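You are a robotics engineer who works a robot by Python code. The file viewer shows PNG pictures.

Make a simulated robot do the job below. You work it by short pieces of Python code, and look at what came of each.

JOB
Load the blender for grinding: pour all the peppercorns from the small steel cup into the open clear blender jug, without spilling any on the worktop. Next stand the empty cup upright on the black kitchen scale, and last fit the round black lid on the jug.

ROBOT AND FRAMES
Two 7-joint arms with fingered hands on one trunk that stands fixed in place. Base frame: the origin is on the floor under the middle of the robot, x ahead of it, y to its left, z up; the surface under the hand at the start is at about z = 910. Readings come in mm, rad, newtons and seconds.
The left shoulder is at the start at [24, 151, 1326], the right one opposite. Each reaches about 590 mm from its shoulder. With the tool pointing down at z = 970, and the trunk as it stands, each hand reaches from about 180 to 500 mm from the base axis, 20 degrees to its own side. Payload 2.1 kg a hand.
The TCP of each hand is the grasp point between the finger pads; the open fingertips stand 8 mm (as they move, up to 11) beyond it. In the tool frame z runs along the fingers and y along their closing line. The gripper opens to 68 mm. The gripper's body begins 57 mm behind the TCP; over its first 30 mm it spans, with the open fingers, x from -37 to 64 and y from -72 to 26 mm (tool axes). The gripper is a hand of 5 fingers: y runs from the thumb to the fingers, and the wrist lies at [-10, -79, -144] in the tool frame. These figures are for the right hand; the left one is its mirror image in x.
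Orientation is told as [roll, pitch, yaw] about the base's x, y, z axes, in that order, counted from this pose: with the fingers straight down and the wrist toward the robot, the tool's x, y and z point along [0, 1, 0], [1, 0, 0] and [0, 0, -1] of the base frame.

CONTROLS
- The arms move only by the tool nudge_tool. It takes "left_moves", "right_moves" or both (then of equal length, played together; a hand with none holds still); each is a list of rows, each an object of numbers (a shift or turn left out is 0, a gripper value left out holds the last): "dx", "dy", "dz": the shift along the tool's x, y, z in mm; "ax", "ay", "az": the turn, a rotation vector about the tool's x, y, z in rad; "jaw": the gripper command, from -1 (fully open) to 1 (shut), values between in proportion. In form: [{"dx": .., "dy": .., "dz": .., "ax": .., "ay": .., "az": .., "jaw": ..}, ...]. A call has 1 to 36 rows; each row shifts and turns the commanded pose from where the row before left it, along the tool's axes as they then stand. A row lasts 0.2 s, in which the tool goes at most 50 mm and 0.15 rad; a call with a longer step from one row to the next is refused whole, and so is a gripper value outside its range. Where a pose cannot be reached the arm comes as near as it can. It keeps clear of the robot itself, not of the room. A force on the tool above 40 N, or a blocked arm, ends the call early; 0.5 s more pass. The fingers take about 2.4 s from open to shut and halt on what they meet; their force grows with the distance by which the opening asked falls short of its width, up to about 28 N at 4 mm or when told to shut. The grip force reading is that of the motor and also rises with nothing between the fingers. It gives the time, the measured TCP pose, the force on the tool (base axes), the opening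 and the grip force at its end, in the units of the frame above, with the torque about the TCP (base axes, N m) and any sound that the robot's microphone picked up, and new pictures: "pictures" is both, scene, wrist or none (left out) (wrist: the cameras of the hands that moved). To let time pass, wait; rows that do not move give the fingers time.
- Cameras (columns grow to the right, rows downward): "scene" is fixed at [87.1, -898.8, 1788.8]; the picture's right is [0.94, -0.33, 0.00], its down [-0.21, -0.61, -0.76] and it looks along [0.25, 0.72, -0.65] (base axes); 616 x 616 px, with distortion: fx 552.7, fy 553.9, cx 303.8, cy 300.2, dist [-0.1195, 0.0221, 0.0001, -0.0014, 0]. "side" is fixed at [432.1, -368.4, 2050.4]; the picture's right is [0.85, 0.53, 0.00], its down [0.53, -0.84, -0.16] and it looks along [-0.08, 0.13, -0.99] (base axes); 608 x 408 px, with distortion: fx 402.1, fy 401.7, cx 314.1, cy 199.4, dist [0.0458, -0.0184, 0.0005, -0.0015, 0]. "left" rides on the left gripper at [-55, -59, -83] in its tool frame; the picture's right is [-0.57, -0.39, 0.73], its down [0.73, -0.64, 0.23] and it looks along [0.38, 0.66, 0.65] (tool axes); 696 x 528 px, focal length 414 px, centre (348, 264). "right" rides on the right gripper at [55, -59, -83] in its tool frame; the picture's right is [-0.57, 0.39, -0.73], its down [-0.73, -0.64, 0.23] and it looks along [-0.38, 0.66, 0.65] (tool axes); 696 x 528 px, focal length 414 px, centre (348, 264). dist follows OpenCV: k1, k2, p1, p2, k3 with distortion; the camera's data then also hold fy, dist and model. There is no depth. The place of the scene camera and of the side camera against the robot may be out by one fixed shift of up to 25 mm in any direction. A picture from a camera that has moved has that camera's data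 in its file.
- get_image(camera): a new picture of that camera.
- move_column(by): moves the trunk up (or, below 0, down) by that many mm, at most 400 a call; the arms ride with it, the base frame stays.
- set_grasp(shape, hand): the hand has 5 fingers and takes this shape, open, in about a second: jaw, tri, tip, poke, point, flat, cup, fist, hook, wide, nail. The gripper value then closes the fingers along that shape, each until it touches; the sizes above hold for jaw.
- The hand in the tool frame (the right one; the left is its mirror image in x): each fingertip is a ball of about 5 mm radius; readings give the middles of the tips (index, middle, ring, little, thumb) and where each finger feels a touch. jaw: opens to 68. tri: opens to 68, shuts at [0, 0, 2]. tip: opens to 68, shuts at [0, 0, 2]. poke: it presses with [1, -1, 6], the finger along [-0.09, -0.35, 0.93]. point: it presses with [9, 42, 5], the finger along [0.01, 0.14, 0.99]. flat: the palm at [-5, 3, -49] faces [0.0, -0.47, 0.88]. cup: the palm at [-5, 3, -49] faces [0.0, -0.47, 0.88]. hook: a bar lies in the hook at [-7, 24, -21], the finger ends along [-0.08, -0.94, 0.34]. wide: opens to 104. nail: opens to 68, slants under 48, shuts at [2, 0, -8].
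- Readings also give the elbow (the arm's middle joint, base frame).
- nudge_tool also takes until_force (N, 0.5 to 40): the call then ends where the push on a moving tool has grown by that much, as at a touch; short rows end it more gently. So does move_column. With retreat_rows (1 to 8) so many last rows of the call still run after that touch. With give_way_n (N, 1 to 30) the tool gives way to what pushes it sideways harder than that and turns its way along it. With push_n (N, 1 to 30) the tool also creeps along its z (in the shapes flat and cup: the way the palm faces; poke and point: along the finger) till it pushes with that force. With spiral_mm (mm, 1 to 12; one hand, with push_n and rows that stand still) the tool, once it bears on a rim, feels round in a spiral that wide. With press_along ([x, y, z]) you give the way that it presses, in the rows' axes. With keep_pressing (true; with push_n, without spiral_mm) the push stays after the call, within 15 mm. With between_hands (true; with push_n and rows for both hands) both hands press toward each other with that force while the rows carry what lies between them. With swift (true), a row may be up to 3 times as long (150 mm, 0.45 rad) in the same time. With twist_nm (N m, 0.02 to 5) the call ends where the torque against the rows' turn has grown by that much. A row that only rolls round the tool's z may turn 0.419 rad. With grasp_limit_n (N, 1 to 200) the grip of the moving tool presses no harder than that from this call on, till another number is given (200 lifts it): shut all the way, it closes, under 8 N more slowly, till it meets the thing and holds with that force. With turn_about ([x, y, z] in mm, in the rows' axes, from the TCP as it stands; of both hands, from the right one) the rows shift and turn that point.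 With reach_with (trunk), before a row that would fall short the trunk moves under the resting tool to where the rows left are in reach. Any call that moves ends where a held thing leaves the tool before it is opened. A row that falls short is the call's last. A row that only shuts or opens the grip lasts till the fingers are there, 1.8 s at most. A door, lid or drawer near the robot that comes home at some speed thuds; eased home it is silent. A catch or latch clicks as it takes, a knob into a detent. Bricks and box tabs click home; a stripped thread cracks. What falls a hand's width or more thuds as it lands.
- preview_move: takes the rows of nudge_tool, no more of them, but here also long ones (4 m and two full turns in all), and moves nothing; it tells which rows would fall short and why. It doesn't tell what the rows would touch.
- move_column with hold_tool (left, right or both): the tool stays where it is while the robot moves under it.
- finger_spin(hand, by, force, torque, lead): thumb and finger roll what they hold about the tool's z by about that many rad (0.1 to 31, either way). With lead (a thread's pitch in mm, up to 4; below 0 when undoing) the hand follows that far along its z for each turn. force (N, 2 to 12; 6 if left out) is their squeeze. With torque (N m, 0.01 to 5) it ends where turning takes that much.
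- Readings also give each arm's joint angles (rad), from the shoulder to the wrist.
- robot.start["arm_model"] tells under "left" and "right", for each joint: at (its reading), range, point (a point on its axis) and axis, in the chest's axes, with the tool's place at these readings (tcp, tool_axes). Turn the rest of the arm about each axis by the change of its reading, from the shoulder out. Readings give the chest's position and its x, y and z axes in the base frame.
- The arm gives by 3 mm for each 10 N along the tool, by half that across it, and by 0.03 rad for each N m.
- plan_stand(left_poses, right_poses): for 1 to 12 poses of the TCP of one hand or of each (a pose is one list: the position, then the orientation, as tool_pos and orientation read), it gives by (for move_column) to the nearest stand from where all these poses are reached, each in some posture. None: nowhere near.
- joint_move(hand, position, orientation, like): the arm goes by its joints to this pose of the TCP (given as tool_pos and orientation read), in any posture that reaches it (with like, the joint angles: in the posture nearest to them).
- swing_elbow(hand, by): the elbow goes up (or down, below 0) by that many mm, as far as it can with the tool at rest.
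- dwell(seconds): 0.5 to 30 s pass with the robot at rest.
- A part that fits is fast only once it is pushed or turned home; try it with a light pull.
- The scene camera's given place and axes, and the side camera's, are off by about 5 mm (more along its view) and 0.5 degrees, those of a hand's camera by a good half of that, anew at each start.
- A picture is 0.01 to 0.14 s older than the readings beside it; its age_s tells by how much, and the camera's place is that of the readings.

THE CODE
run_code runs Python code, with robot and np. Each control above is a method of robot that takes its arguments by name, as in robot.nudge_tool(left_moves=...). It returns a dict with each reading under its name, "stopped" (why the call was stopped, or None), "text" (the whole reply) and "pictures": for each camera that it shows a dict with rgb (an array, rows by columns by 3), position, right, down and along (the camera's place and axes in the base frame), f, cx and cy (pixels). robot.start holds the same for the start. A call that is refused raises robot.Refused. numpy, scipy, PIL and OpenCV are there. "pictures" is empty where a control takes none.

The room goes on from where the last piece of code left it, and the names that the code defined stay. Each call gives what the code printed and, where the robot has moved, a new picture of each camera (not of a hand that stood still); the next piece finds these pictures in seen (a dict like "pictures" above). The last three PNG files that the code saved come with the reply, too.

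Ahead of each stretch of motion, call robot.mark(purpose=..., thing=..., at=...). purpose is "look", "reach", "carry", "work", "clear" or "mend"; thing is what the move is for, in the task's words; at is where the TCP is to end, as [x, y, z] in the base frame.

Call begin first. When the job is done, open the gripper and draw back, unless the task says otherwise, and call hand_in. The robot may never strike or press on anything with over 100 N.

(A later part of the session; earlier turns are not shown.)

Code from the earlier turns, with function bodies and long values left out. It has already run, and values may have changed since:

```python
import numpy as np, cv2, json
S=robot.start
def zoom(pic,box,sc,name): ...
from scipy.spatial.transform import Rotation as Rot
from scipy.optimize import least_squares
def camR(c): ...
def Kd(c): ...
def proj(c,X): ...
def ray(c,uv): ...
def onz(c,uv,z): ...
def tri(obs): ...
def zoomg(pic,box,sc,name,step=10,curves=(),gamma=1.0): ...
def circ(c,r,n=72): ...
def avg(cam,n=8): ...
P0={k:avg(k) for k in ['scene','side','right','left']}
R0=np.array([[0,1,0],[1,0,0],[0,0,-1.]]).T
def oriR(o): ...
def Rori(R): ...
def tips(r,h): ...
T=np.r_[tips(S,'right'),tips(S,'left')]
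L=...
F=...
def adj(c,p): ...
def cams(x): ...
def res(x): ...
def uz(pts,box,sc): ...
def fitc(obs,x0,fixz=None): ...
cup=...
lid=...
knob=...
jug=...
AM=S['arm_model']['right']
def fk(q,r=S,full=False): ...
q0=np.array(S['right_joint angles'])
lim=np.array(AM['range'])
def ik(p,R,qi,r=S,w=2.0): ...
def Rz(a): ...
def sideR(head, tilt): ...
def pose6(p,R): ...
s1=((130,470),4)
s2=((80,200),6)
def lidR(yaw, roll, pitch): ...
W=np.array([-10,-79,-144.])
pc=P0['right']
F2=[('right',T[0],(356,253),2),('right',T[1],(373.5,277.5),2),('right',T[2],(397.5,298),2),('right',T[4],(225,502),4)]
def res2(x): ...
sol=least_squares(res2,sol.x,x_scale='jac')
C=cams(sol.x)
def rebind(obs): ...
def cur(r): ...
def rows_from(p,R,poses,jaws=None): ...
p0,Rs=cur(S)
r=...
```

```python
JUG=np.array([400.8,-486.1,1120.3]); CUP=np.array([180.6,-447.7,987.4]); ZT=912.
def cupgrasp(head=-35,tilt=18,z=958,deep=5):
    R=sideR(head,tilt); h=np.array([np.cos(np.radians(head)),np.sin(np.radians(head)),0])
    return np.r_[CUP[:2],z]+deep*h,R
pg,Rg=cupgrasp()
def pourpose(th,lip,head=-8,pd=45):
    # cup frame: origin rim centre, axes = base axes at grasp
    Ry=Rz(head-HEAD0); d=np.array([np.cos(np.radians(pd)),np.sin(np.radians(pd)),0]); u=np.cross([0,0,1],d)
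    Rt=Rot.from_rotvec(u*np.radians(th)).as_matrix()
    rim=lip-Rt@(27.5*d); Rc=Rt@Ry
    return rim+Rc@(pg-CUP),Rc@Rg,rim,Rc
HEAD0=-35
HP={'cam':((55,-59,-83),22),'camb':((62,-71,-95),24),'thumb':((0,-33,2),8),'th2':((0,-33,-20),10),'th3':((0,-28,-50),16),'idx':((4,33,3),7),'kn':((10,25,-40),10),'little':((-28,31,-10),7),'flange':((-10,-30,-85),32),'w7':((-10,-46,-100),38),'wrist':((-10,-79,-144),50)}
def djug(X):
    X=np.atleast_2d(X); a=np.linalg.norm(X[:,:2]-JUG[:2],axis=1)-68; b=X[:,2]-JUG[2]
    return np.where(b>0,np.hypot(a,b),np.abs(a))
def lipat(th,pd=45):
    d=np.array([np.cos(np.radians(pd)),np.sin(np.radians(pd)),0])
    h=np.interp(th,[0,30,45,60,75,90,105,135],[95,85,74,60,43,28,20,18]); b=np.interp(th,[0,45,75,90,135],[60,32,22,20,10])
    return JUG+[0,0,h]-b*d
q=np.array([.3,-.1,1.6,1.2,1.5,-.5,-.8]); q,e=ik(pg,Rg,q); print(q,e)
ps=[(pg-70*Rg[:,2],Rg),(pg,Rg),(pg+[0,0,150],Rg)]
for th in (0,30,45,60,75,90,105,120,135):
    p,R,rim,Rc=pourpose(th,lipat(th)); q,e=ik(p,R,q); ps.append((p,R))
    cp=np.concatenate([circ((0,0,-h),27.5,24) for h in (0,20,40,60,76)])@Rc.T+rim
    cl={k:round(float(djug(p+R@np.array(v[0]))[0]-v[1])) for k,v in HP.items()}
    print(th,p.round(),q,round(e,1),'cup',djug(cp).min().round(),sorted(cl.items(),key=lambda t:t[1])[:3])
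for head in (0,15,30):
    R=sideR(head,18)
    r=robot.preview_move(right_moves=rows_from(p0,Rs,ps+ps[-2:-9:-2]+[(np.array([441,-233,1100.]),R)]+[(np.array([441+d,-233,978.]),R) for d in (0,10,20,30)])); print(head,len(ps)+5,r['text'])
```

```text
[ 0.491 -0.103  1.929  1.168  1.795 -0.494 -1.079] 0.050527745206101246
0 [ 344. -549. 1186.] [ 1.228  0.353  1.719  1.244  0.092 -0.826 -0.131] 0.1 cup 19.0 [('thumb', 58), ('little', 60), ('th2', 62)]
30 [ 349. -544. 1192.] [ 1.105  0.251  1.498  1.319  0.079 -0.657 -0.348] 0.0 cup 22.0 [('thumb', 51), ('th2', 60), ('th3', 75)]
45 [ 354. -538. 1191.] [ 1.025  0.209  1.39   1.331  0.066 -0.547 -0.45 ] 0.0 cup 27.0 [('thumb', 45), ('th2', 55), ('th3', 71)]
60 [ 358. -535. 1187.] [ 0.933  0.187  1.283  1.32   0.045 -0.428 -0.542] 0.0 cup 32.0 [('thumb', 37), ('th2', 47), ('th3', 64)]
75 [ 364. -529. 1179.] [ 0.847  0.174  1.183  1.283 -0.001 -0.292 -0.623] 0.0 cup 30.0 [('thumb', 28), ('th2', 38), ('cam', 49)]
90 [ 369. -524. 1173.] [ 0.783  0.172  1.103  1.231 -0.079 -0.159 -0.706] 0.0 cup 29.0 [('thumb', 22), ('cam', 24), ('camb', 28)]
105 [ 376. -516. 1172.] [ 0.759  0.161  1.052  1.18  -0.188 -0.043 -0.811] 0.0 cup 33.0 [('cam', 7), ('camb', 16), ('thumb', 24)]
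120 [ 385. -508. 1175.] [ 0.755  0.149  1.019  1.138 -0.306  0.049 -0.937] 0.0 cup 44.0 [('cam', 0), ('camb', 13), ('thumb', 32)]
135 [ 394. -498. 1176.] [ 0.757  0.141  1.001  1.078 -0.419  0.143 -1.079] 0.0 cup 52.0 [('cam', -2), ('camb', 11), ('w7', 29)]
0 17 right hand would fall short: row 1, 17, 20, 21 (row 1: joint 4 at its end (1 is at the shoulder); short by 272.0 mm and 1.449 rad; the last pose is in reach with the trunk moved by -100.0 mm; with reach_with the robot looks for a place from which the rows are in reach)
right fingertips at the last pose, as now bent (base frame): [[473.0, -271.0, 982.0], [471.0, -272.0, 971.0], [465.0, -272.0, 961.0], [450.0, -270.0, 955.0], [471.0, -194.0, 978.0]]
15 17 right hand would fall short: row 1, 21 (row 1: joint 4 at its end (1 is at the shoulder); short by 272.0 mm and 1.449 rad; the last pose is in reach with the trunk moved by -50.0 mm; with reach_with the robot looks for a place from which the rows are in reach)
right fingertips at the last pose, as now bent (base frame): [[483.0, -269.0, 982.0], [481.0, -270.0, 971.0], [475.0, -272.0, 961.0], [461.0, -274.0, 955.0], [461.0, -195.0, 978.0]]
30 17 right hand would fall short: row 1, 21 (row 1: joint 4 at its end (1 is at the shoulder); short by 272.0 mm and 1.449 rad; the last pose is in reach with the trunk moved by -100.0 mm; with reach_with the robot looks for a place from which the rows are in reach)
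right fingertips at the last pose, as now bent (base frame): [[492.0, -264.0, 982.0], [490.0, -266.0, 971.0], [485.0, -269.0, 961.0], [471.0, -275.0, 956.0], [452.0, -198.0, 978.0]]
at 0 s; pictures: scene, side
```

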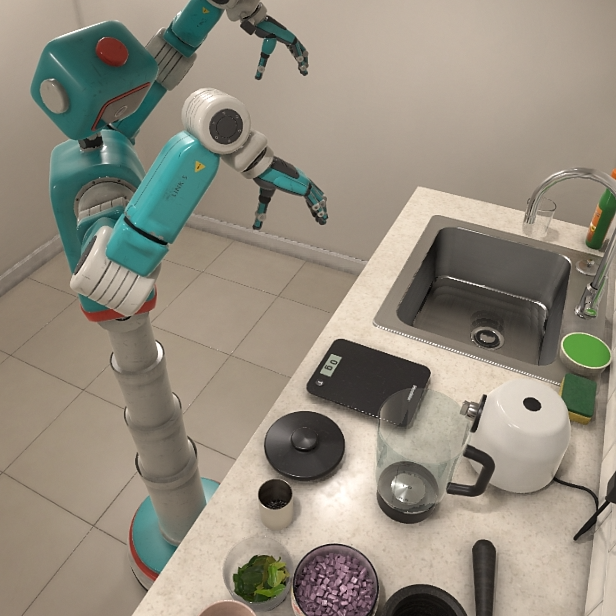

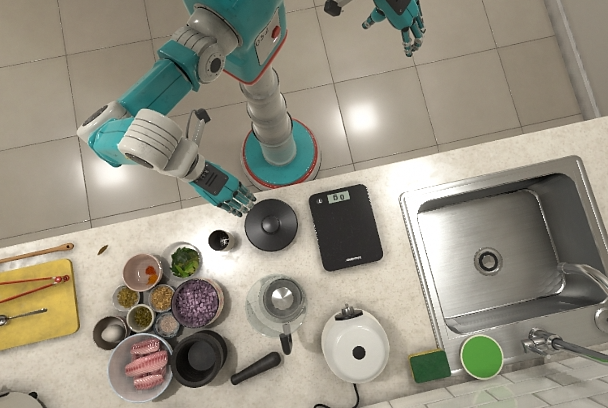

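```python
for head,pd in [(-8,30),(5,45),(10,45),(15,45),(20,55)]:
    print('head,pd',head,pd); q=np.array([1.2,.35,1.7,1.2,.1,-.8,-.1])
    for th in (0,45,75,90,105,120,135):
        p,R,rim,Rc=pourpose(th,lipat(th,pd),head,pd); q,e=ik(p,R,q)
        cl={k:round(float(djug(p+R@np.array(v[0]))[0]-v[1])) for k,v in HP.items()}
        print('  ',th,p.round(),q,round(e,1),sorted(cl.items(),key=lambda t:t[1])[:2])
def bez(P,s):
    P=[np.array(p,float) for p in P]
    while len(P)>1: P=[a+(b-a)*s for a,b in zip(P[:-1],P[1:])]
    return P[0]
def slerp(A,B,s): return Rot.from_rotvec(Rot.from_matrix(B@A.T).as_rotvec()*s).as_matrix()@A
def sample(fn,vmax=40,wmax=.12,ramp=(3,3),M=400):
    ss=np.linspace(0,1,M); ps=[fn(s) for s in ss]
    c=np.r_[0,np.cumsum([max(np.linalg.norm(b[0]-a[0])/vmax,np.linalg.norm(Rot.from_matrix(a[1].T@b[1]).as_rotvec())/wmax,1e-9) for a,b in zip(ps[:-1],ps[1:])])]
    n=1
    while True:
        k=np.arange(n); v=np.minimum(1,np.minimum((k+1)/(ramp[0]+1),(n-k)/(ramp[1]+1)))
        if v.sum()>=c[-1]: break
        n+=1
    return [fn(float(np.interp(t,c,ss))) for t in np.cumsum(v)/v.sum()*c[-1]]
hv=np.array([np.cos(np.radians(-35)),np.sin(np.radians(-35)),0])
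ppre=pg-62*hv+[0,0,42]
path=sample(lambda s:(bez([p0,[290,-400,1280],[125,-410,1100],ppre],s),slerp(Rs,Rg,s**1.5)),42,.13)
rows=rows_from(p0,Rs,path); print(len(rows),robot.preview_move(right_moves=rows_from(p0,Rs,path+[(pg,Rg)]))['text'])
q=q0
for p,R in path:
    q,e=ik(p,R,q); print(p.round(),q,round(e,1),fk(q,full=True)[2][[3,5]].ravel().round())
```

```text
head,pd -8 30
   0 [ 330. -531. 1186.] [ 1.198  0.257  1.705  1.441  0.117 -0.929 -0.099] 0.0 [('thumb', 57), ('little', 58)]
   45 [ 342. -523. 1190.] [ 1.174  0.126  1.438  1.462 -0.365 -0.66  -0.264] 0.0 [('thumb', 47), ('th2', 61)]
   75 [ 353. -517. 1178.] [ 1.189  0.055  1.421  1.325 -0.863 -0.361 -0.277] 0.1 [('thumb', 31), ('th2', 45)]
   90 [ 360. -513. 1172.] [ 1.104  0.058  1.307  1.212 -1.386 -0.33   0.129] 0.1 [('thumb', 25), ('th2', 38)]
   105 [ 369. -508. 1171.] [ 0.977  0.118  1.054  1.063 -1.702 -0.485  0.447] 0.1 [('cam', 26), ('thumb', 26)]
   120 [ 379. -502. 1174.] [ 0.949  0.185  0.875  0.881 -1.897 -0.625  0.555] 0.0 [('cam', 15), ('camb', 24)]
   135 [ 390. -496. 1176.] [ 0.987  0.273  0.709  0.601 -2.066 -0.776  0.637] 0.1 [('cam', 7), ('camb', 20)]
head,pd 5 45
   0 [ 344. -548. 1186.] [ 1.153  0.509  1.689  1.074  0.145 -1.035 -0.149] 0.0 [('thumb', 57), ('little', 59)]
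   45 [ 354. -538. 1190.] [ 1.053  0.321  1.347  1.285 -0.05  -0.83  -0.389] 0.0 [('thumb', 46), ('th2', 60)]
   75 [ 363. -528. 1179.] [ 0.941  0.221  1.179  1.297 -0.248 -0.589 -0.522] 0.0 [('thumb', 30), ('th2', 44)]
   90 [ 368. -523. 1172.] [ 0.907  0.178  1.132  1.262 -0.404 -0.443 -0.574] 0.0 [('thumb', 24), ('th2', 37)]
   105 [ 376. -516. 1171.] [ 0.925  0.123  1.144  1.211 -0.631 -0.282 -0.634] 0.0 [('cam', 23), ('thumb', 26)]
   120 [ 384. -507. 1174.] [ 1.014  0.058  1.269  1.148 -0.879 -0.077 -0.784] 0.1 [('cam', 13), ('camb', 22)]
   135 [ 393. -498. 1176.] [ 1.114  0.023  1.463  1.053 -0.976  0.173 -1.12 ] 0.1 [('cam', 6), ('camb', 19)]
head,pd 10 45
   0 [ 344. -547. 1186.] [ 1.136  0.586  1.691  0.969  0.157 -1.092 -0.174] 0.0 [('thumb', 57), ('little', 58)]
   45 [ 354. -537. 1190.] [ 1.065  0.375  1.324  1.238 -0.077 -0.923 -0.375] 0.0 [('thumb', 47), ('th2', 62)]
   75 [ 363. -528. 1178.] [ 0.96   0.259  1.145  1.274 -0.313 -0.696 -0.471] 0.0 [('thumb', 32), ('th2', 47)]
   90 [ 368. -523. 1172.] [ 0.924  0.21   1.088  1.245 -0.501 -0.557 -0.487] 0.0 [('thumb', 26), ('th2', 40)]
   105 [ 375. -516. 1171.] [ 0.93   0.154  1.074  1.193 -0.792 -0.41  -0.458] 0.0 [('thumb', 27), ('cam', 30)]
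   120 [ 384. -507. 1174.] [ 0.912  0.131  1.01   1.12  -1.245 -0.334 -0.207] 0.1 [('cam', 18), ('camb', 27)]
   135 [ 393. -498. 1176.] [ 0.813  0.201  0.759  1.008 -1.593 -0.445  0.142] 0.1 [('cam', 9), ('camb', 22)]
head,pd 15 45
   0 [ 344. -547. 1186.] [ 1.12   0.676  1.698  0.829  0.164 -1.128 -0.204] 0.0 [('thumb', 57), ('little', 57)]
   45 [ 354. -537. 1190.] [ 1.078  0.435  1.296  1.174 -0.097 -1.006 -0.363] 0.0 [('thumb', 49), ('th2', 64)]
   75 [ 363. -528. 1178.] [ 0.974  0.308  1.097  1.234 -0.358 -0.8   -0.421] 0.0 [('thumb', 33), ('th2', 50)]
   90 [ 368. -523. 1171.] [ 0.93   0.257  1.02   1.21  -0.559 -0.676 -0.403] 0.0 [('thumb', 27), ('th2', 43)]
   105 [ 375. -515. 1170.] [ 0.908  0.215  0.948  1.156 -0.852 -0.57  -0.31 ] 0.0 [('thumb', 29), ('cam', 36)]
   120 [ 383. -507. 1174.] [ 0.872  0.213  0.821  1.073 -1.19  -0.545 -0.111] 0.0 [('cam', 23), ('camb', 32)]
   135 [ 392. -498. 1175.] [ 0.831  0.26   0.63   0.94  -1.475 -0.609  0.113] 0.0 [('cam', 13), ('camb', 25)]
head,pd 20 55
   0 [ 355. -556. 1186.] [ 1.086  0.958  1.741  0.252  0.159 -0.908 -0.27 ] 4.7 [('thumb', 57), ('little', 58)]
   45 [ 363. -545. 1190.] [ 1.091  0.54   1.326  0.987  0.052 -0.975 -0.525] 0.1 [('thumb', 47), ('th2', 62)]
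   75 [ 371. -534. 1178.] [ 0.944  0.372  1.137  1.168 -0.04  -0.776 -0.692] 0.0 [('thumb', 32), ('th2', 47)]
   90 [ 375. -528. 1172.] [ 0.873  0.309  1.054  1.201 -0.128 -0.638 -0.756] 0.0 [('thumb', 26), ('th2', 40)]
   105 [ 381. -520. 1171.] [ 0.831  0.246  0.991  1.213 -0.279 -0.497 -0.806] 0.0 [('thumb', 27), ('cam', 30)]
   120 [ 388. -510. 1174.] [ 0.824  0.181  0.968  1.203 -0.479 -0.352 -0.861] 0.0 [('cam', 18), ('camb', 27)]
   135 [ 395. -499. 1176.] [ 0.859  0.106  1.034  1.153 -0.712 -0.156 -0.963] 0.0 [('cam', 9), ('camb', 22)]
22 every row is in reach
right fingertips at the last pose, as now bent (base frame): [[164.0, -482.0, 961.0], [162.0, -482.0, 950.0], [157.0, -478.0, 940.0], [146.0, -468.0, 935.0], [207.0, -418.0, 957.0]]
[ 250. -339. 1399.] [ 0.2    1.8    0.64   1.618  1.784 -1.72   0.19 ] 0.0 [  33. -361. 1394.  171. -348. 1542.]
[ 254. -347. 1380.] [ 0.23   1.688  0.633  1.676  1.686 -1.733  0.209] 0.0 [  36. -366. 1371.  171. -356. 1522.]
[ 254. -359. 1351.] [ 0.238  1.469  0.713  1.785  1.496 -1.807  0.241] 0.0 [  44. -370. 1325.  165. -366. 1489.]
[ 249. -371. 1315.] [ 0.16   1.205  0.89   1.929  1.289 -1.874  0.244] 0.0 [  49. -362. 1270.  149. -373. 1446.]
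[ 241. -379. 1284.] [ 0.078  0.994  1.026  2.049  1.152 -1.874  0.225] 0.0 [  43. -346. 1227.  132. -376. 1407.]
[ 231. -386. 1256.] [ 0.011  0.805  1.13   2.144  1.053 -1.83   0.196] 0.0 [  34. -325. 1192.  114. -376. 1371.]
[ 220. -391. 1230.] [-0.037  0.624  1.209  2.214  0.978 -1.757  0.16 ] 0.0 [  24. -298. 1163.   96. -373. 1337.]
[ 209. -395. 1206.] [-0.066  0.451  1.274  2.259  0.924 -1.664  0.118] 0.0 [  16. -268. 1141.   80. -369. 1305.]
[ 199. -399. 1184.] [-0.076  0.288  1.33   2.28   0.889 -1.557  0.071] 0.0 [  11. -237. 1125.   66. -363. 1274.]
[ 188. -402. 1162.] [-0.071  0.139  1.383  2.279  0.873 -1.443  0.022] 0.0 [  10. -206. 1114.   53. -356. 1245.]
[ 179. -404. 1142.] [-0.054  0.009  1.434  2.258  0.877 -1.326 -0.026] 0.0 [  12. -178. 1109.   43. -348. 1217.]
[ 170. -406. 1123.] [-0.029 -0.1    1.484  2.223  0.897 -1.21  -0.072] 0.0 [  16. -155. 1107.   35. -339. 1190.]
[ 161. -408. 1105.] [ 0.002 -0.189  1.531  2.175  0.93  -1.097 -0.113] 0.0 [  21. -135. 1107.   30. -330. 1165.]
[ 154. -409. 1088.] [ 0.036 -0.259  1.575  2.118  0.974 -0.989 -0.15 ] 0.0 [  28. -120. 1109.   26. -320. 1142.]
[ 148. -411. 1072.] [ 0.073 -0.312  1.614  2.056  1.026 -0.885 -0.185] 0.0 [  35. -108. 1111.   26. -311. 1121.]
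[ 143. -412. 1057.] [ 0.112 -0.352  1.65   1.991  1.085 -0.785 -0.219] 0.0 [  42. -100. 1114.   28. -302. 1101.]
[ 138. -413. 1043.] [ 0.212 -0.371  1.746  1.923  1.143 -0.745 -0.292] 0.0 [  61.  -95. 1117.   32. -294. 1083.]
[ 136. -413. 1030.] [ 0.325 -0.371  1.859  1.856  1.199 -0.724 -0.369] 0.0 [  81.  -95. 1122.   39. -286. 1067.]
[ 134. -414. 1017.] [ 0.388 -0.371  1.915  1.788  1.269 -0.66  -0.418] 0.0 [  93.  -94. 1126.   48. -279. 1053.]
[ 134. -415. 1008.] [ 0.425 -0.37   1.942  1.738  1.332 -0.604 -0.453] 0.0 [  99.  -94. 1128.   56. -274. 1043.]
[ 134. -415. 1003.] [ 0.451 -0.366  1.961  1.705  1.377 -0.569 -0.48 ] 0.0 [ 104.  -95. 1130.   62. -271. 1038.]
[ 134. -415. 1000.] [ 0.464 -0.364  1.97   1.688  1.4   -0.552 -0.496] 0.0 [ 107.  -95. 1131.   65. -270. 1035.]
at 0 s; pictures: scene, side
```

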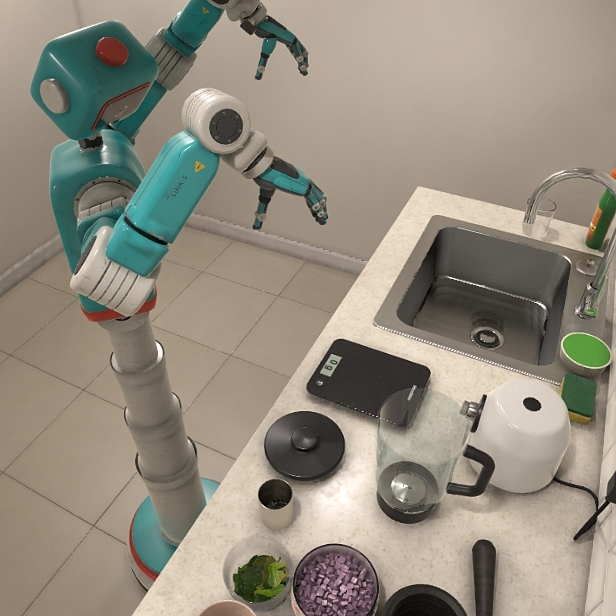

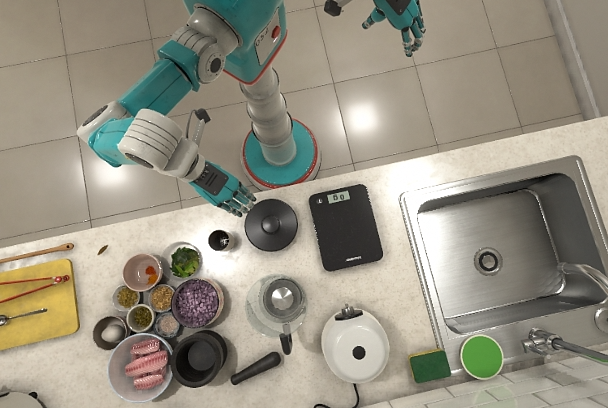

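```python
HEAD0=-25
pg,Rg=cupgrasp(HEAD0)
hv=np.array([np.cos(np.radians(HEAD0)),np.sin(np.radians(HEAD0)),0])
ppre=pg-58*hv+[0,0,36]
path=sample(lambda s:(bez([p0,[290,-410,1280],[115,-420,1100],ppre],s),slerp(Rs,Rg,s**1.4)),42,.13)
pv=robot.preview_move(right_moves=rows_from(p0,Rs,path+[(pg,Rg)]))['text']; print(len(path),pv)
CMD=[p0,Rs]; LOG=[]
def show(r):
    for k in ['stopped','time_s']+[k for k in r if k.startswith('right')]+['chest position']+[k for k in r if 'sound' in k]:
        print(k,':',r.get(k))
def go(path,jaws=None,**kw):
    global last
    r=robot.nudge_tool(right_moves=rows_from(CMD[0],CMD[1],path,jaws),**kw)
    CMD[:]=path[-1] if not r['stopped'] else cur(r)
    last=r; LOG.append(r); return r
assert pv.startswith('every')
robot.mark(purpose='reach',thing='small steel cup',at=[float(v) for v in pg])
r=go(path,[-1]*len(path)); print(r['text']); print(CMD[0],Rori(CMD[1]))
```

```text
21 every row is in reach
right fingertips at the last pose, as now bent (base frame): [[171.0, -485.0, 961.0], [168.0, -485.0, 950.0], [162.0, -482.0, 940.0], [150.0, -474.0, 934.0], [201.0, -414.0, 957.0]]
time_s: 5.3
left_tool_pos: [336.8, -23.8, 1482.9]
left_orientation: [0.002, 0.002, 0.0]
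left_ft_force: [-0.4, -0.4, -0.1]
left_wrist_torque: [-0.01, 0.01, 0.03]
left_opening: 67.6
left_grip_force: 0.0
left_shape: jaw
left_fingertips: [[-3.9, 37.4, 1.5], [6.5, 39.1, 2.6], [18.1, 38.9, 0.1], [27.9, 36.8, -11.5], [-0.3, -39.2, 0.9]]
left_joint angles: [2.416, -0.087, -1.3, 0.688, -1.655, 1.871, -2.354]
left_elbow: [165.3, 108.9, 1489.1]
right_tool_pos: [132.5, -424.6, 993.3]
right_orientation: [1.261, 0.002, -2.008]
right_ft_force: [0.6, -1.6, 0.5]
right_wrist_torque: [-0.02, -0.01, 0.03]
right_opening: 67.7
right_grip_force: 0.1
right_shape: jaw
right_fingertips: [[3.9, 38.0, 1.7], [-7.3, 39.0, 3.8], [-18.1, 38.9, -0.8], [-27.4, 37.1, -13.0], [0.2, -39.5, 1.0]]
right_joint angles: [0.672, -0.031, 2.429, 1.597, 1.063, -1.143, -0.599]
right_elbow: [141.3, -157.8, 1141.9]
right joints allow a turn about the tool's z of: [2.443, -1.571]
trunk travel left (down, up): [-565.0, 338.0]
chest position: [8.3, -2.8, 1327.0]
chest axes: [[0.9998, 0.0, -0.0222], [0.0, 1.0, 0.0013], [0.0222, -0.0013, 0.9998]]
[ 132.566 -425.301  994.   ] [ 1.257  0.    -2.007]
at 5 s; pictures: scene, right, side
```

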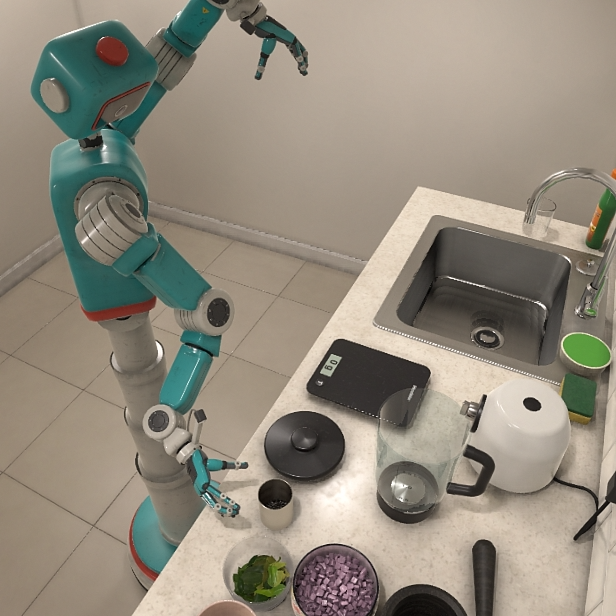

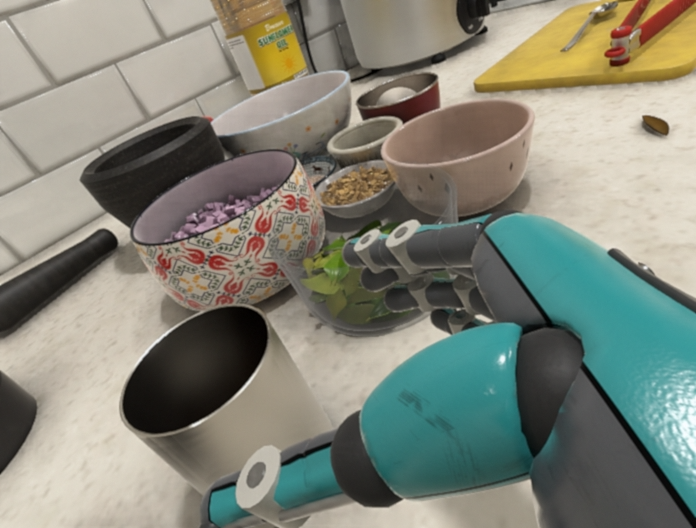

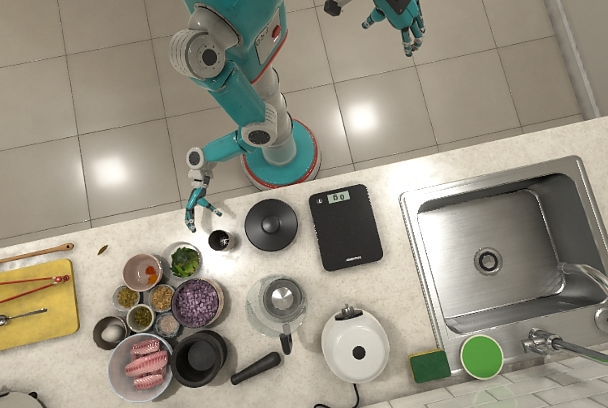

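```python
dcam_t=Rs.T@sol.x[15:18]; dcam_r=Rs.T@sol.x[18:21]
def hcam(pic,r):
    R=cur(r)[1]; return adj(pic,np.r_[R@dcam_t,R@dcam_r])
def snap():
    P={k:avg(k,6) for k in ['scene','side','right']}
    return {'raw':P['right'],'r':last,'right':hcam(P['right'],last),'scene':dict(C['scene'],rgb=P['scene']['rgb']),'side':dict(C['side'],rgb=P['side']['rgb'])}
V1=snap(); T1=tips(last,'right')
G=(0,255,0);Y=(255,255,0)
c=V1['right']
zoomg(c,(80,120,480,528),3,'a.png',20,[(proj(c,circ(CUP,27.5)),G),(proj(c,circ(np.r_[CUP[:2],ZT],26)),G),(proj(c,circ((221,-610.5,984),60.4)),G),(proj(c,circ((123.8,-546.6,971.5),50.3)),G),(proj(c,T1),Y)])
c=V1['scene']; zoomg(c,(170,420,310,550),8,'b.png',10,[(proj(c,T1),Y)])
c=V1['side']; zoomg(c,(165,170,265,270),10,'c.png',10,[(proj(c,T1),Y)])
```

```text
at 5 s; pictures: a.png, b.png, c.png
```

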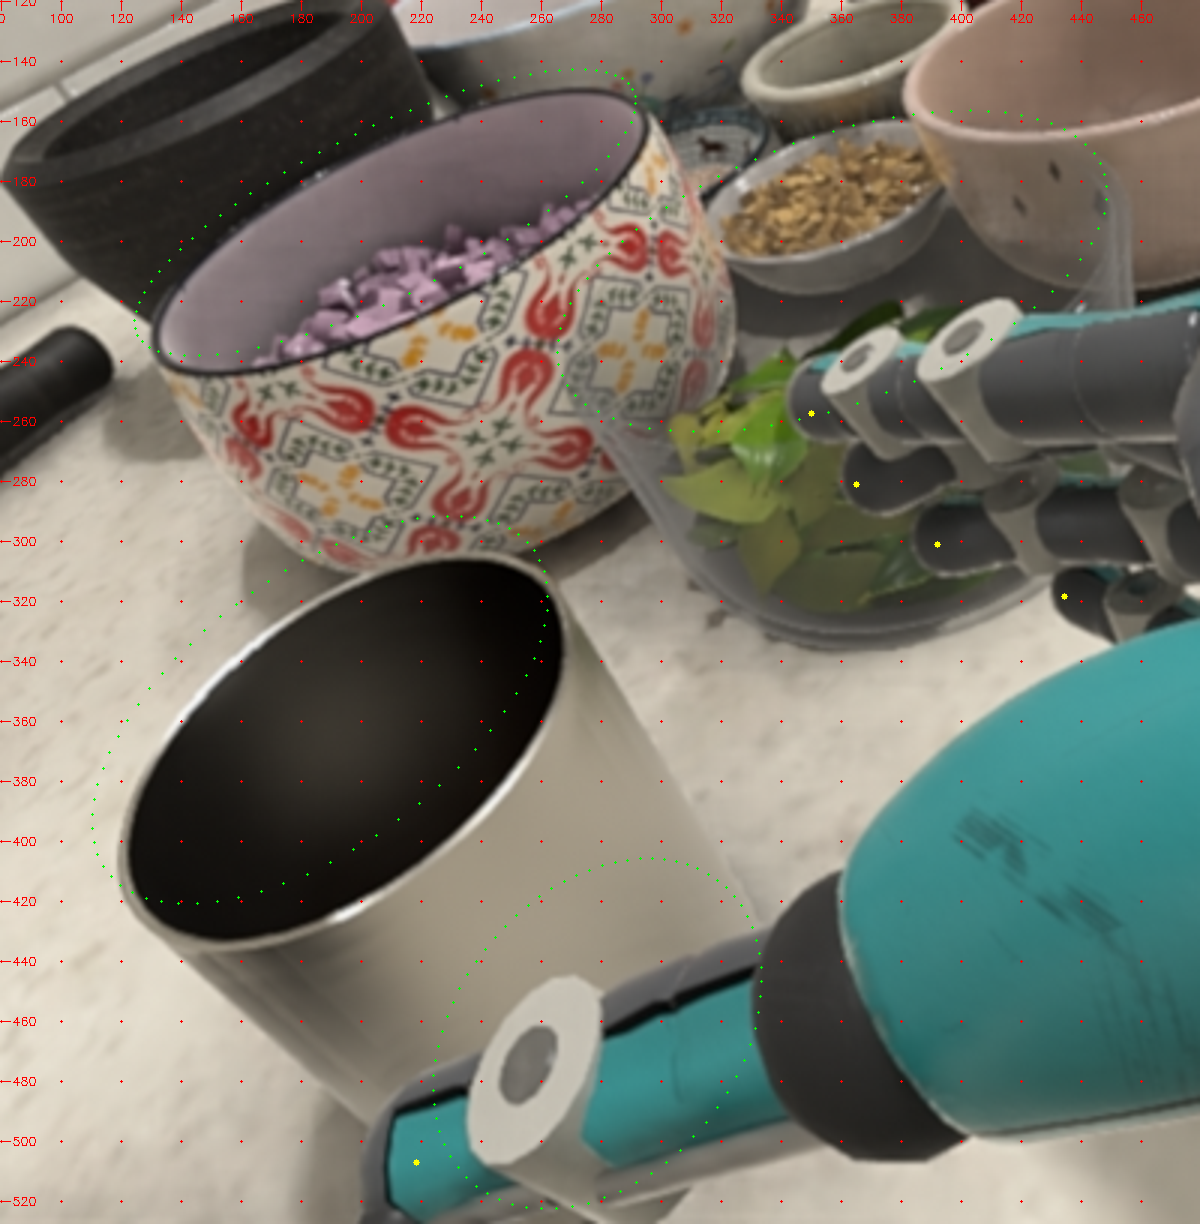

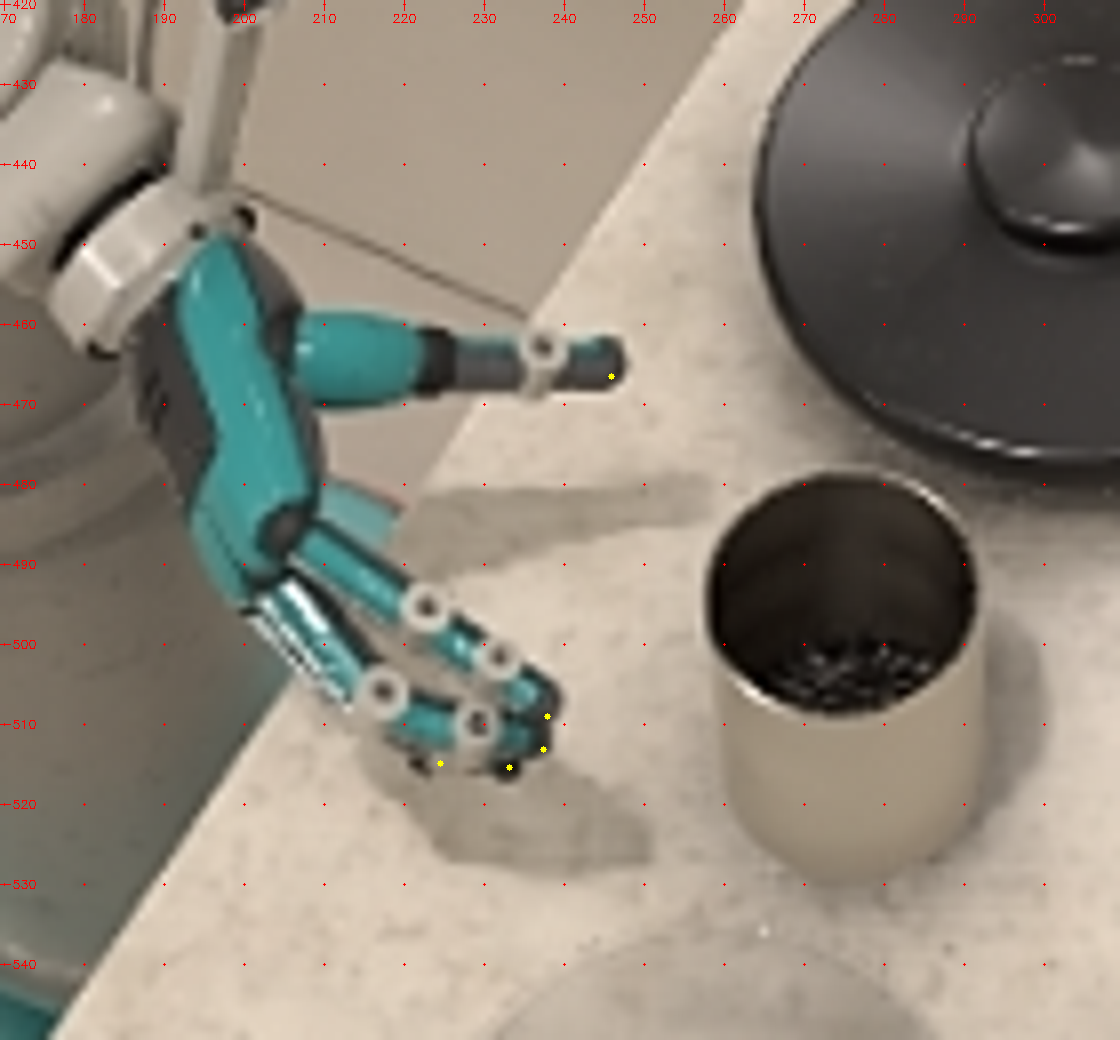

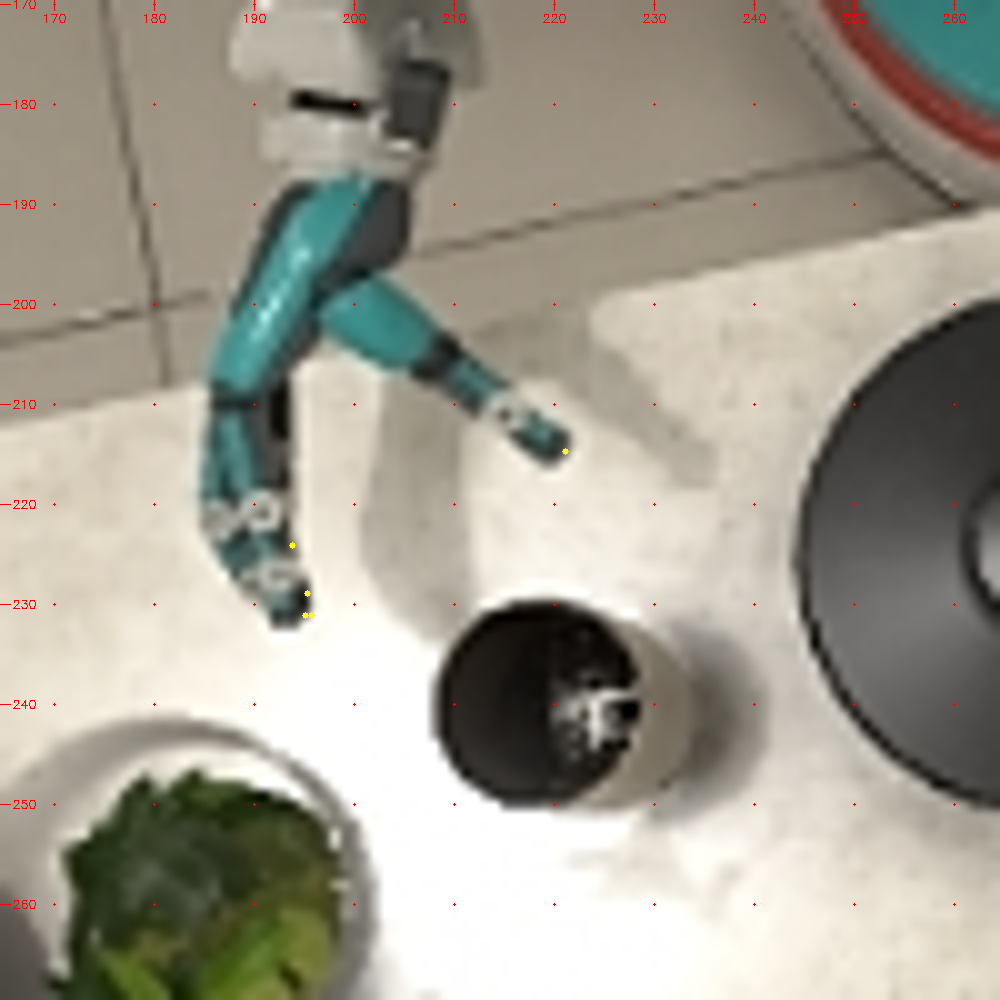

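```python
for pic,r_ in [(P0['right'],S),(S['pictures']['right'],S),(V1['raw'],last),(seen['right'],last)]:
    p,R=cur(r_); print(R.T@(pic['position']-p),(camR(pic)@R).ravel())
MT=np.array([55,-59,-83.]); MR=camR(P0['right'])@Rs
def mkcam(p,R,m):
    M=MR@Rot.from_rotvec(m[3:]).as_matrix()@R.T
    return {'position':p+R@(MT+m[:3]),'right':M[0],'down':M[1],'along':M[2],'f':414.3,'cx':348.,'cy':264.}
HV={'h0':S,'h1':V1['r']}
z1=((80,120),3)
CI={'cup':[[180,-448,985,27.5],{'scene':cup[0][1],'side':cup[1][1],'h1':uz([(121,870),(200,697),(300,604),(460,556),(540,572),(566,640),(520,745),(440,838),(340,915),(225,946),(150,925)],*z1)}],
'onion':[[221,-610,982,60],{'scene':uz([(652,460),(820,294),(997,470),(700,345),(940,340)],*s1),'side':uz([(548,625),(700,474),(835,615),(685,769)],*s2),'h1':uz([(152,340),(210,250),(330,170),(450,115),(580,89),(650,125),(590,215),(450,308),(330,357),(220,376)],*z1)}],
'lid':[[266,-339,935,72],{'scene':lid[0][1],'side':lid[1][1],'h0':lid[2][1]}],
'knob':[[266,-339,952,24],{'scene':knob[0][1],'side':knob[1][1],'h0':knob[2][1]}],
'jug':[[400,-486,1120,68],{'scene':jug[0][1],'side':jug[1][1],'h0':jug[2][1][[0,1,2,4,5]]}]}
LM={k:{('h0' if n=='right' else n):uv for n,uv in o.items()} for k,o in L.items()}
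# fingertip observations: (view, finger, camera, uv, sigma)
FO=[('h0',4,'scene',(257,225.6),1),('h0',3,'scene',(323.8,217.6),1.5),('h0',0,'side',(253.4,198),1),('h0',3,'side',(239.2,214),1),
('h0',0,'h0',(356,253),2),('h0',1,'h0',(373.5,277.5),2),('h0',2,'h0',(397.5,298),2),('h0',4,'h0',(225,502),4),
('h1',4,'scene',uz((603,364),(170,420),8),.5),('h1',0,'scene',uz((538,703),(170,420),8),.6),('h1',4,'side',uz((549,445),(165,170),10),.5),('h1',0,'side',uz((288,606),(165,170),10),.6)]
FL=[f for f in F if any(np.allclose(f[1],t) for t in T[5:])]
def unpack(x):
    Cc={'scene':adj(P0['scene'],x[3:9]+np.r_[x[:3],0,0,0]),'side':adj(P0['side'],x[9:15]+np.r_[x[:3],0,0,0]),'left':adj(P0['left'],x[21:27])}
    i=27; H={}
    for k,r_ in HV.items():
        p,R=cur(r_); p=p+x[i:i+3]; R=Rot.from_rotvec(x[i+3:i+6]).as_matrix()@R; H[k]=(p,R); Cc[k]=mkcam(p,R,x[15:21]); i+=6
    X=dict(zip(LM,x[i:i+3*len(LM)].reshape(-1,3))); i+=3*len(LM)
    return Cc,H,X,dict(zip(CI,x[i:].reshape(-1,4)))
def cres(c,uv,o):
    f=lambda uv:np.linalg.norm(onz(c,uv,o[2])[:,:2]-o[:2],axis=1)-o[3]
    n=len(uv); v=f(np.r_[uv,uv+[.5,0],uv+[0,.5]]).reshape(3,n); return v[0]/(2*np.hypot(v[1]-v[0],v[2]-v[0]))
def res3(x,verbose=False):
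    Cc,H,X,O=unpack(x); r={'sh':x[:3]/15}
    for i in range(4):
        s=1 if i<2 else .6
        r['c%d'%i]=np.r_[x[3+6*i:6+6*i]/(4*s), x[6+6*i:9+6*i]/(.006*s)]
    r['hp']=(x[27:27+6*len(HV)].reshape(-1,6)/[1,1,1,.003,.003,.003]).ravel()
    for k,o in LM.items(): r[k]=np.concatenate([(proj(Cc[n],X[k])[0]-uv)/.5 for n,uv in o.items()])
    r['FL']=np.concatenate([(proj(Cc[n],p)[0]-uv)/1.5 for n,p,uv in FL])
    r['FO']=np.concatenate([(proj(Cc[n],H[h][0]+H[h][1]@np.array(HV[h]['right_fingertips'][j]))[0]-uv)/s for h,j,n,uv,s in FO])
    for k,(o0,ob) in CI.items():
        for n,uv in ob.items(): r[k+n]=cres(Cc[n],uv,O[k])/(1.2 if n[0]=='h' else .6)
    if verbose: print({k:round(float(np.sqrt(np.mean(v**2))),2) for k,v in r.items()})
    return np.concatenate(list(r.values()))
LM0=dict(zip(L,sol.x[27:].reshape(-1,3)))
def solve():
    global BX,Cc,Hh,XX,OO
    x0=np.r_[sol.x[:15],np.zeros(12+6*len(HV)),np.concatenate([LM0[k] for k in LM]),np.concatenate([v[0] for v in CI.values()])]
    s=least_squares(res3,x0,x_scale='jac',loss='soft_l1',max_nfev=25); BX=s.x; Cc,Hh,XX,OO=unpack(BX); res3(BX,True)
    print(BX[:3],BX[3:27+6*len(HV)].reshape(-1,6),XX,OO,sep='\n')
solve()
```

```text
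[ 55.721 -60.537 -82.519] [-0.568  0.384 -0.728 -0.731 -0.641  0.232 -0.378  0.664  0.645]
[ 55.721 -60.537 -82.519] [-0.568  0.384 -0.728 -0.731 -0.641  0.232 -0.378  0.664  0.645]
[ 55.551 -58.709 -84.878] [-0.566  0.389 -0.727 -0.733 -0.641  0.228 -0.378  0.662  0.648]
[ 55.551 -58.709 -84.878] [-0.566  0.389 -0.727 -0.733 -0.641  0.228 -0.378  0.662  0.648]
{'sh': 0.59, 'c0': 0.34, 'c1': 0.46, 'c2': 0.88, 'c3': 0.54, 'hp': 0.39, 'drain': 0.46, 'green': 0.24, 'dot': 0.33, 'sponge': 0.39, 'logo': 0.37, 'corner': 0.06, 'cone': 0.97, 'FL': 0.45, 'FO': 0.42, 'cupscene': 0.43, 'cupside': 0.22, 'cuph1': 1.13, 'onionscene': 0.37, 'onionside': 0.48, 'onionh1': 0.56, 'lidscene': 0.63, 'lidside': 0.33, 'lidh0': 1.54, 'knobscene': 0.15, 'knobside': 0.86, 'knobh0': 0.55, 'jugscene': 0.88, 'jugside': 0.7, 'jugh0': 0.88}
[-11.003   5.417  -8.987]
[[-0.566  1.186 -1.276 -0.004  0.     0.001]
 [-0.071 -0.789  0.677 -0.002 -0.006  0.003]
 [-0.969  4.481  0.719 -0.001  0.003 -0.001]
 [ 0.502  1.575  0.328  0.003 -0.002  0.003]
 [ 0.172 -0.026 -0.133 -0.001 -0.001 -0.002]
 [-0.95  -0.038  0.152  0.001  0.     0.002]]
{'drain': array([891.378, -60.881, 737.855]), 'green': array([ 918.33 , -330.661,  943.182]), 'dot': array([ 621.785, -480.362, 1061.088]), 'sponge': array([ 819.545, -424.241,  940.757]), 'logo': array([ 509.565, -295.681,  928.577]), 'corner': array([942.374, 481.985, 903.146]), 'cone': array([ 404.101, -487.68 ,  940.114])}
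{'cup': array([ 182.143, -447.024,  981.033,   27.383]), 'onion': array([ 221.984, -611.782,  977.466,   61.168]), 'lid': array([ 268.887, -338.508,  931.142,   73.328]), 'knob': array([ 268.914, -339.005,  947.226,   24.426]), 'jug': array([ 402.988, -487.315, 1118.219,   67.93 ])}
at 5 s; pictures: none, as the robot has not moved
```

```python
CUP=OO['cup'][:3]+[.5,0,0]; JUG=OO['jug'][:3].copy(); ZT=907.
def snap():
    P={k:avg(k,6) for k in ['scene','side','right']}
    return {'r':last,'right':dict(mkcam(*cur(last),BX[15:21]),rgb=P['right']['rgb']),'scene':dict(Cc['scene'],rgb=P['scene']['rgb']),'side':dict(Cc['side'],rgb=P['side']['rgb'])}
pg,Rg=cupgrasp(HEAD0,18,953,5)
pa=CMD[0].copy()
path=sample(lambda s:(bez([pa,pg-36*hv+[0,0,8],pg],s),Rg),16,.1,(1,2))
r=go(path); show(r)
if not r['stopped'] and np.linalg.norm(r['right_ft_force'])<4:
    r=go([(pg,Rg)],[1],grasp_limit_n=14); show(r)
```

```text
stopped : None
time_s : 7.0
right_tool_pos : [186.7, -448.1, 952.3]
right_orientation : [1.261, 0.004, -2.008]
right_ft_force : [-2.1, 0.8, -0.2]
right_wrist_torque : [0.01, 0.02, -0.01]
right_opening : 67.7
right_grip_force : 0.0
right_shape : jaw
right_fingertips : [[3.9, 38.0, 1.7], [-7.3, 39.0, 3.8], [-18.1, 38.9, -0.8], [-27.4, 37.1, -13.0], [0.2, -39.5, 1.0]]
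right_joint angles : [0.627, 0.08, 2.354, 1.133, 1.204, -0.915, -0.932]
right_elbow : [133.9, -185.6, 1137.7]
right joints allow a turn about the tool's z of : [2.618, -0.524]
chest position : [8.3, -3.0, 1326.7]
stopped : None
time_s : 8.5
right_tool_pos : [186.6, -448.2, 952.3]
right_orientation : [1.261, 0.002, -2.008]
right_ft_force : [-0.2, -0.3, 0.1]
right_mean force : [0.15, -0.05, 0.04]
right_wrist_torque : [-0.03, 0.03, 0.03]
right_opening : 48.9
right_grip_force : 14.0
right_shape : jaw
right_fingertips : [[3.4, 28.6, 3.7], [-7.3, 29.1, 2.0], [-18.2, 30.4, -0.3], [-28.5, 26.6, -8.2], [0.4, -30.0, 1.7]]
right_touch : [[3.3, 27.1, 2.1], [-7.2, 26.7, 2.1], [-18.0, 27.4, -0.4], [-28.0, 24.5, -6.6], [1.2, -27.8, -1.4]]
right_joint angles : [0.627, 0.08, 2.354, 1.133, 1.203, -0.915, -0.932]
right_elbow : [133.9, -185.6, 1137.7]
right joints allow a turn about the tool's z of : [2.618, -0.524]
chest position : [8.4, -3.0, 1326.8]
at 9 s; pictures: scene, right, side
```

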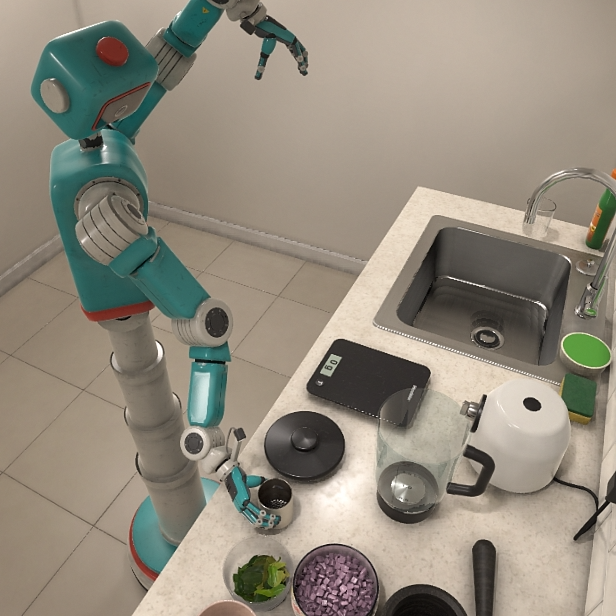

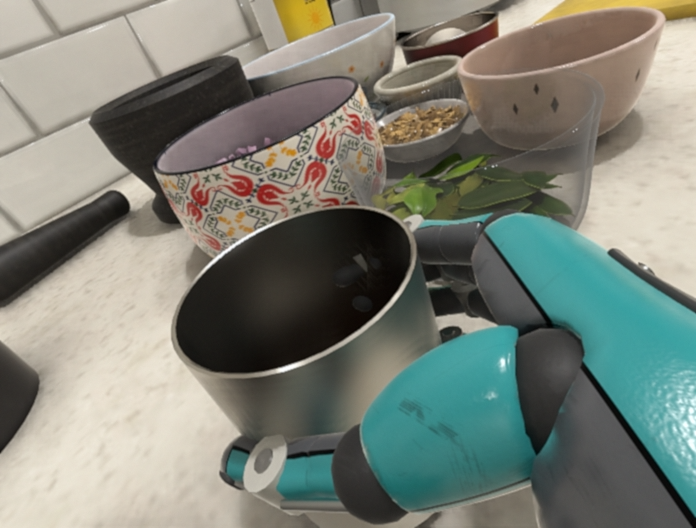

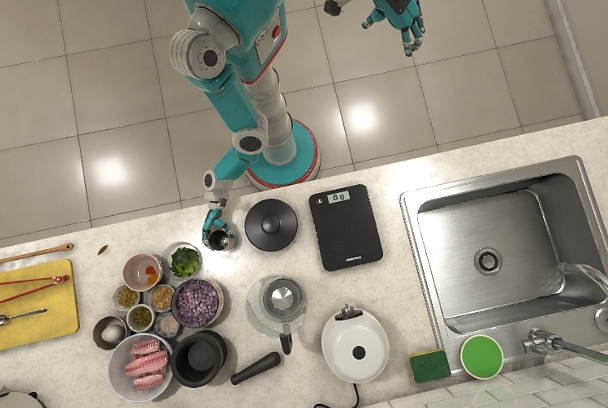

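```python
V2=snap(); c=V2['right']; T2=tips(last,'right')
zoomg(c,(120,60,520,528),2.5,'a.png',20,[(proj(c,circ(OO['cup'][:3],27.5)),G),(proj(c,circ(np.r_[CUP[:2],ZT],26)),G),(proj(c,circ(OO['onion'][:3],61.2)),G),(proj(c,T2),Y)])
c=V2['scene']; zoomg(c,(190,410,320,550),8,'b.png',10,[(proj(c,T2),Y),(proj(c,circ(np.r_[CUP[:2],ZT],26)),G)])
PH,PD=10,45
from scipy.interpolate import PchipInterpolator as PC
hF=PC([0,30,45,60,75,90,105,135],[100,88,76,62,45,30,24,24]); bF=PC([0,45,75,90,135],[70,32,21,18,10])
dP=np.array([np.cos(np.radians(PD)),np.sin(np.radians(PD)),0])
def lipat(th): return JUG+[0,0,float(hF(th))]-float(bF(th))*dP
TH1=40
def carry(s):
    head=HEAD0+(PH-HEAD0)*(np.clip((s-.08)/.92,0,1))
    th=TH1*np.clip((s-.55)/.45,0,1)**2
    l0=CUP+27.5*dP; l1=lipat(TH1)
    lip=bez([l0,l0+[0,0,150],np.r_[l0[:2]+.3*(l1-l0)[:2],l1[2]+25],l1],s)
    return pourpose(th,lip,head,PD)
cpts=np.concatenate([circ((0,0,-h),27.5,24) for h in (0,20,40,60,76)])
def clear(p,R):
    Rc=R@Rg.T; rim=p-Rc@(pg-CUP)
    cl={k:round(float(djug(p+R@np.array(v[0]))[0]-v[1])) for k,v in HP.items()}; cl['cup']=round(float(djug(cpts@Rc.T+rim).min()))
    return sorted(cl.items(),key=lambda t:t[1])[:2]
path1=sample(lambda s:carry(s)[:2],28,.1,(4,2))
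for p,R in path1: print(p.round(),clear(p,R))
pour=[pourpose(th,lipat(th),PH,PD)[:2] for th in (55,70,85,100,115,125,135)]
for p,R in pour: print(p.round(),clear(p,R))
print(len(path1),robot.preview_move(right_moves=rows_from(*CMD,path1+pour))['text'])
```

```text
[ 187. -449.  958.] [('cup', 129), ('thumb', 135)]
[ 187. -449.  969.] [('cup', 128), ('thumb', 135)]
[ 188. -450.  985.] [('cup', 128), ('thumb', 134)]
[ 190. -450. 1006.] [('cup', 126), ('thumb', 133)]
[ 193. -452. 1033.] [('cup', 122), ('thumb', 131)]
[ 199. -454. 1059.] [('cup', 116), ('thumb', 127)]
[ 207. -457. 1084.] [('cup', 108), ('thumb', 120)]
[ 217. -462. 1108.] [('cup', 97), ('thumb', 110)]
[ 231. -469. 1130.] [('cup', 83), ('thumb', 97)]
[ 248. -477. 1148.] [('cup', 65), ('thumb', 84)]
[ 268. -487. 1163.] [('cup', 48), ('thumb', 73)]
[ 284. -497. 1173.] [('cup', 35), ('thumb', 65)]
[ 298. -506. 1179.] [('cup', 28), ('thumb', 59)]
[ 310. -513. 1183.] [('cup', 24), ('thumb', 55)]
[ 322. -521. 1187.] [('cup', 23), ('thumb', 53)]
[ 333. -527. 1189.] [('cup', 23), ('thumb', 52)]
[ 344. -533. 1191.] [('cup', 25), ('thumb', 52)]
[ 351. -537. 1192.] [('cup', 26), ('thumb', 53)]
[ 355. -539. 1192.] [('cup', 27), ('thumb', 53)]
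[ 360. -535. 1188.] [('cup', 32), ('thumb', 46)]
[ 365. -529. 1181.] [('cup', 32), ('thumb', 37)]
[ 370. -524. 1173.] [('thumb', 30), ('cup', 31)]
[ 377. -517. 1171.] [('thumb', 30), ('cup', 34)]
[ 385. -510. 1175.] [('cam', 26), ('camb', 33)]
[ 390. -504. 1177.] [('cam', 18), ('camb', 27)]
[ 396. -499. 1179.] [('cam', 12), ('camb', 23)]
19 every row is in reach
right fingertips at the last pose, as now bent (base frame): [[420.0, -509.0, 1186.0], [415.0, -510.0, 1196.0], [411.0, -511.0, 1206.0], [405.0, -505.0, 1216.0], [368.0, -491.0, 1165.0]]
at 9 s; pictures: scene, side, a.png, b.png
```

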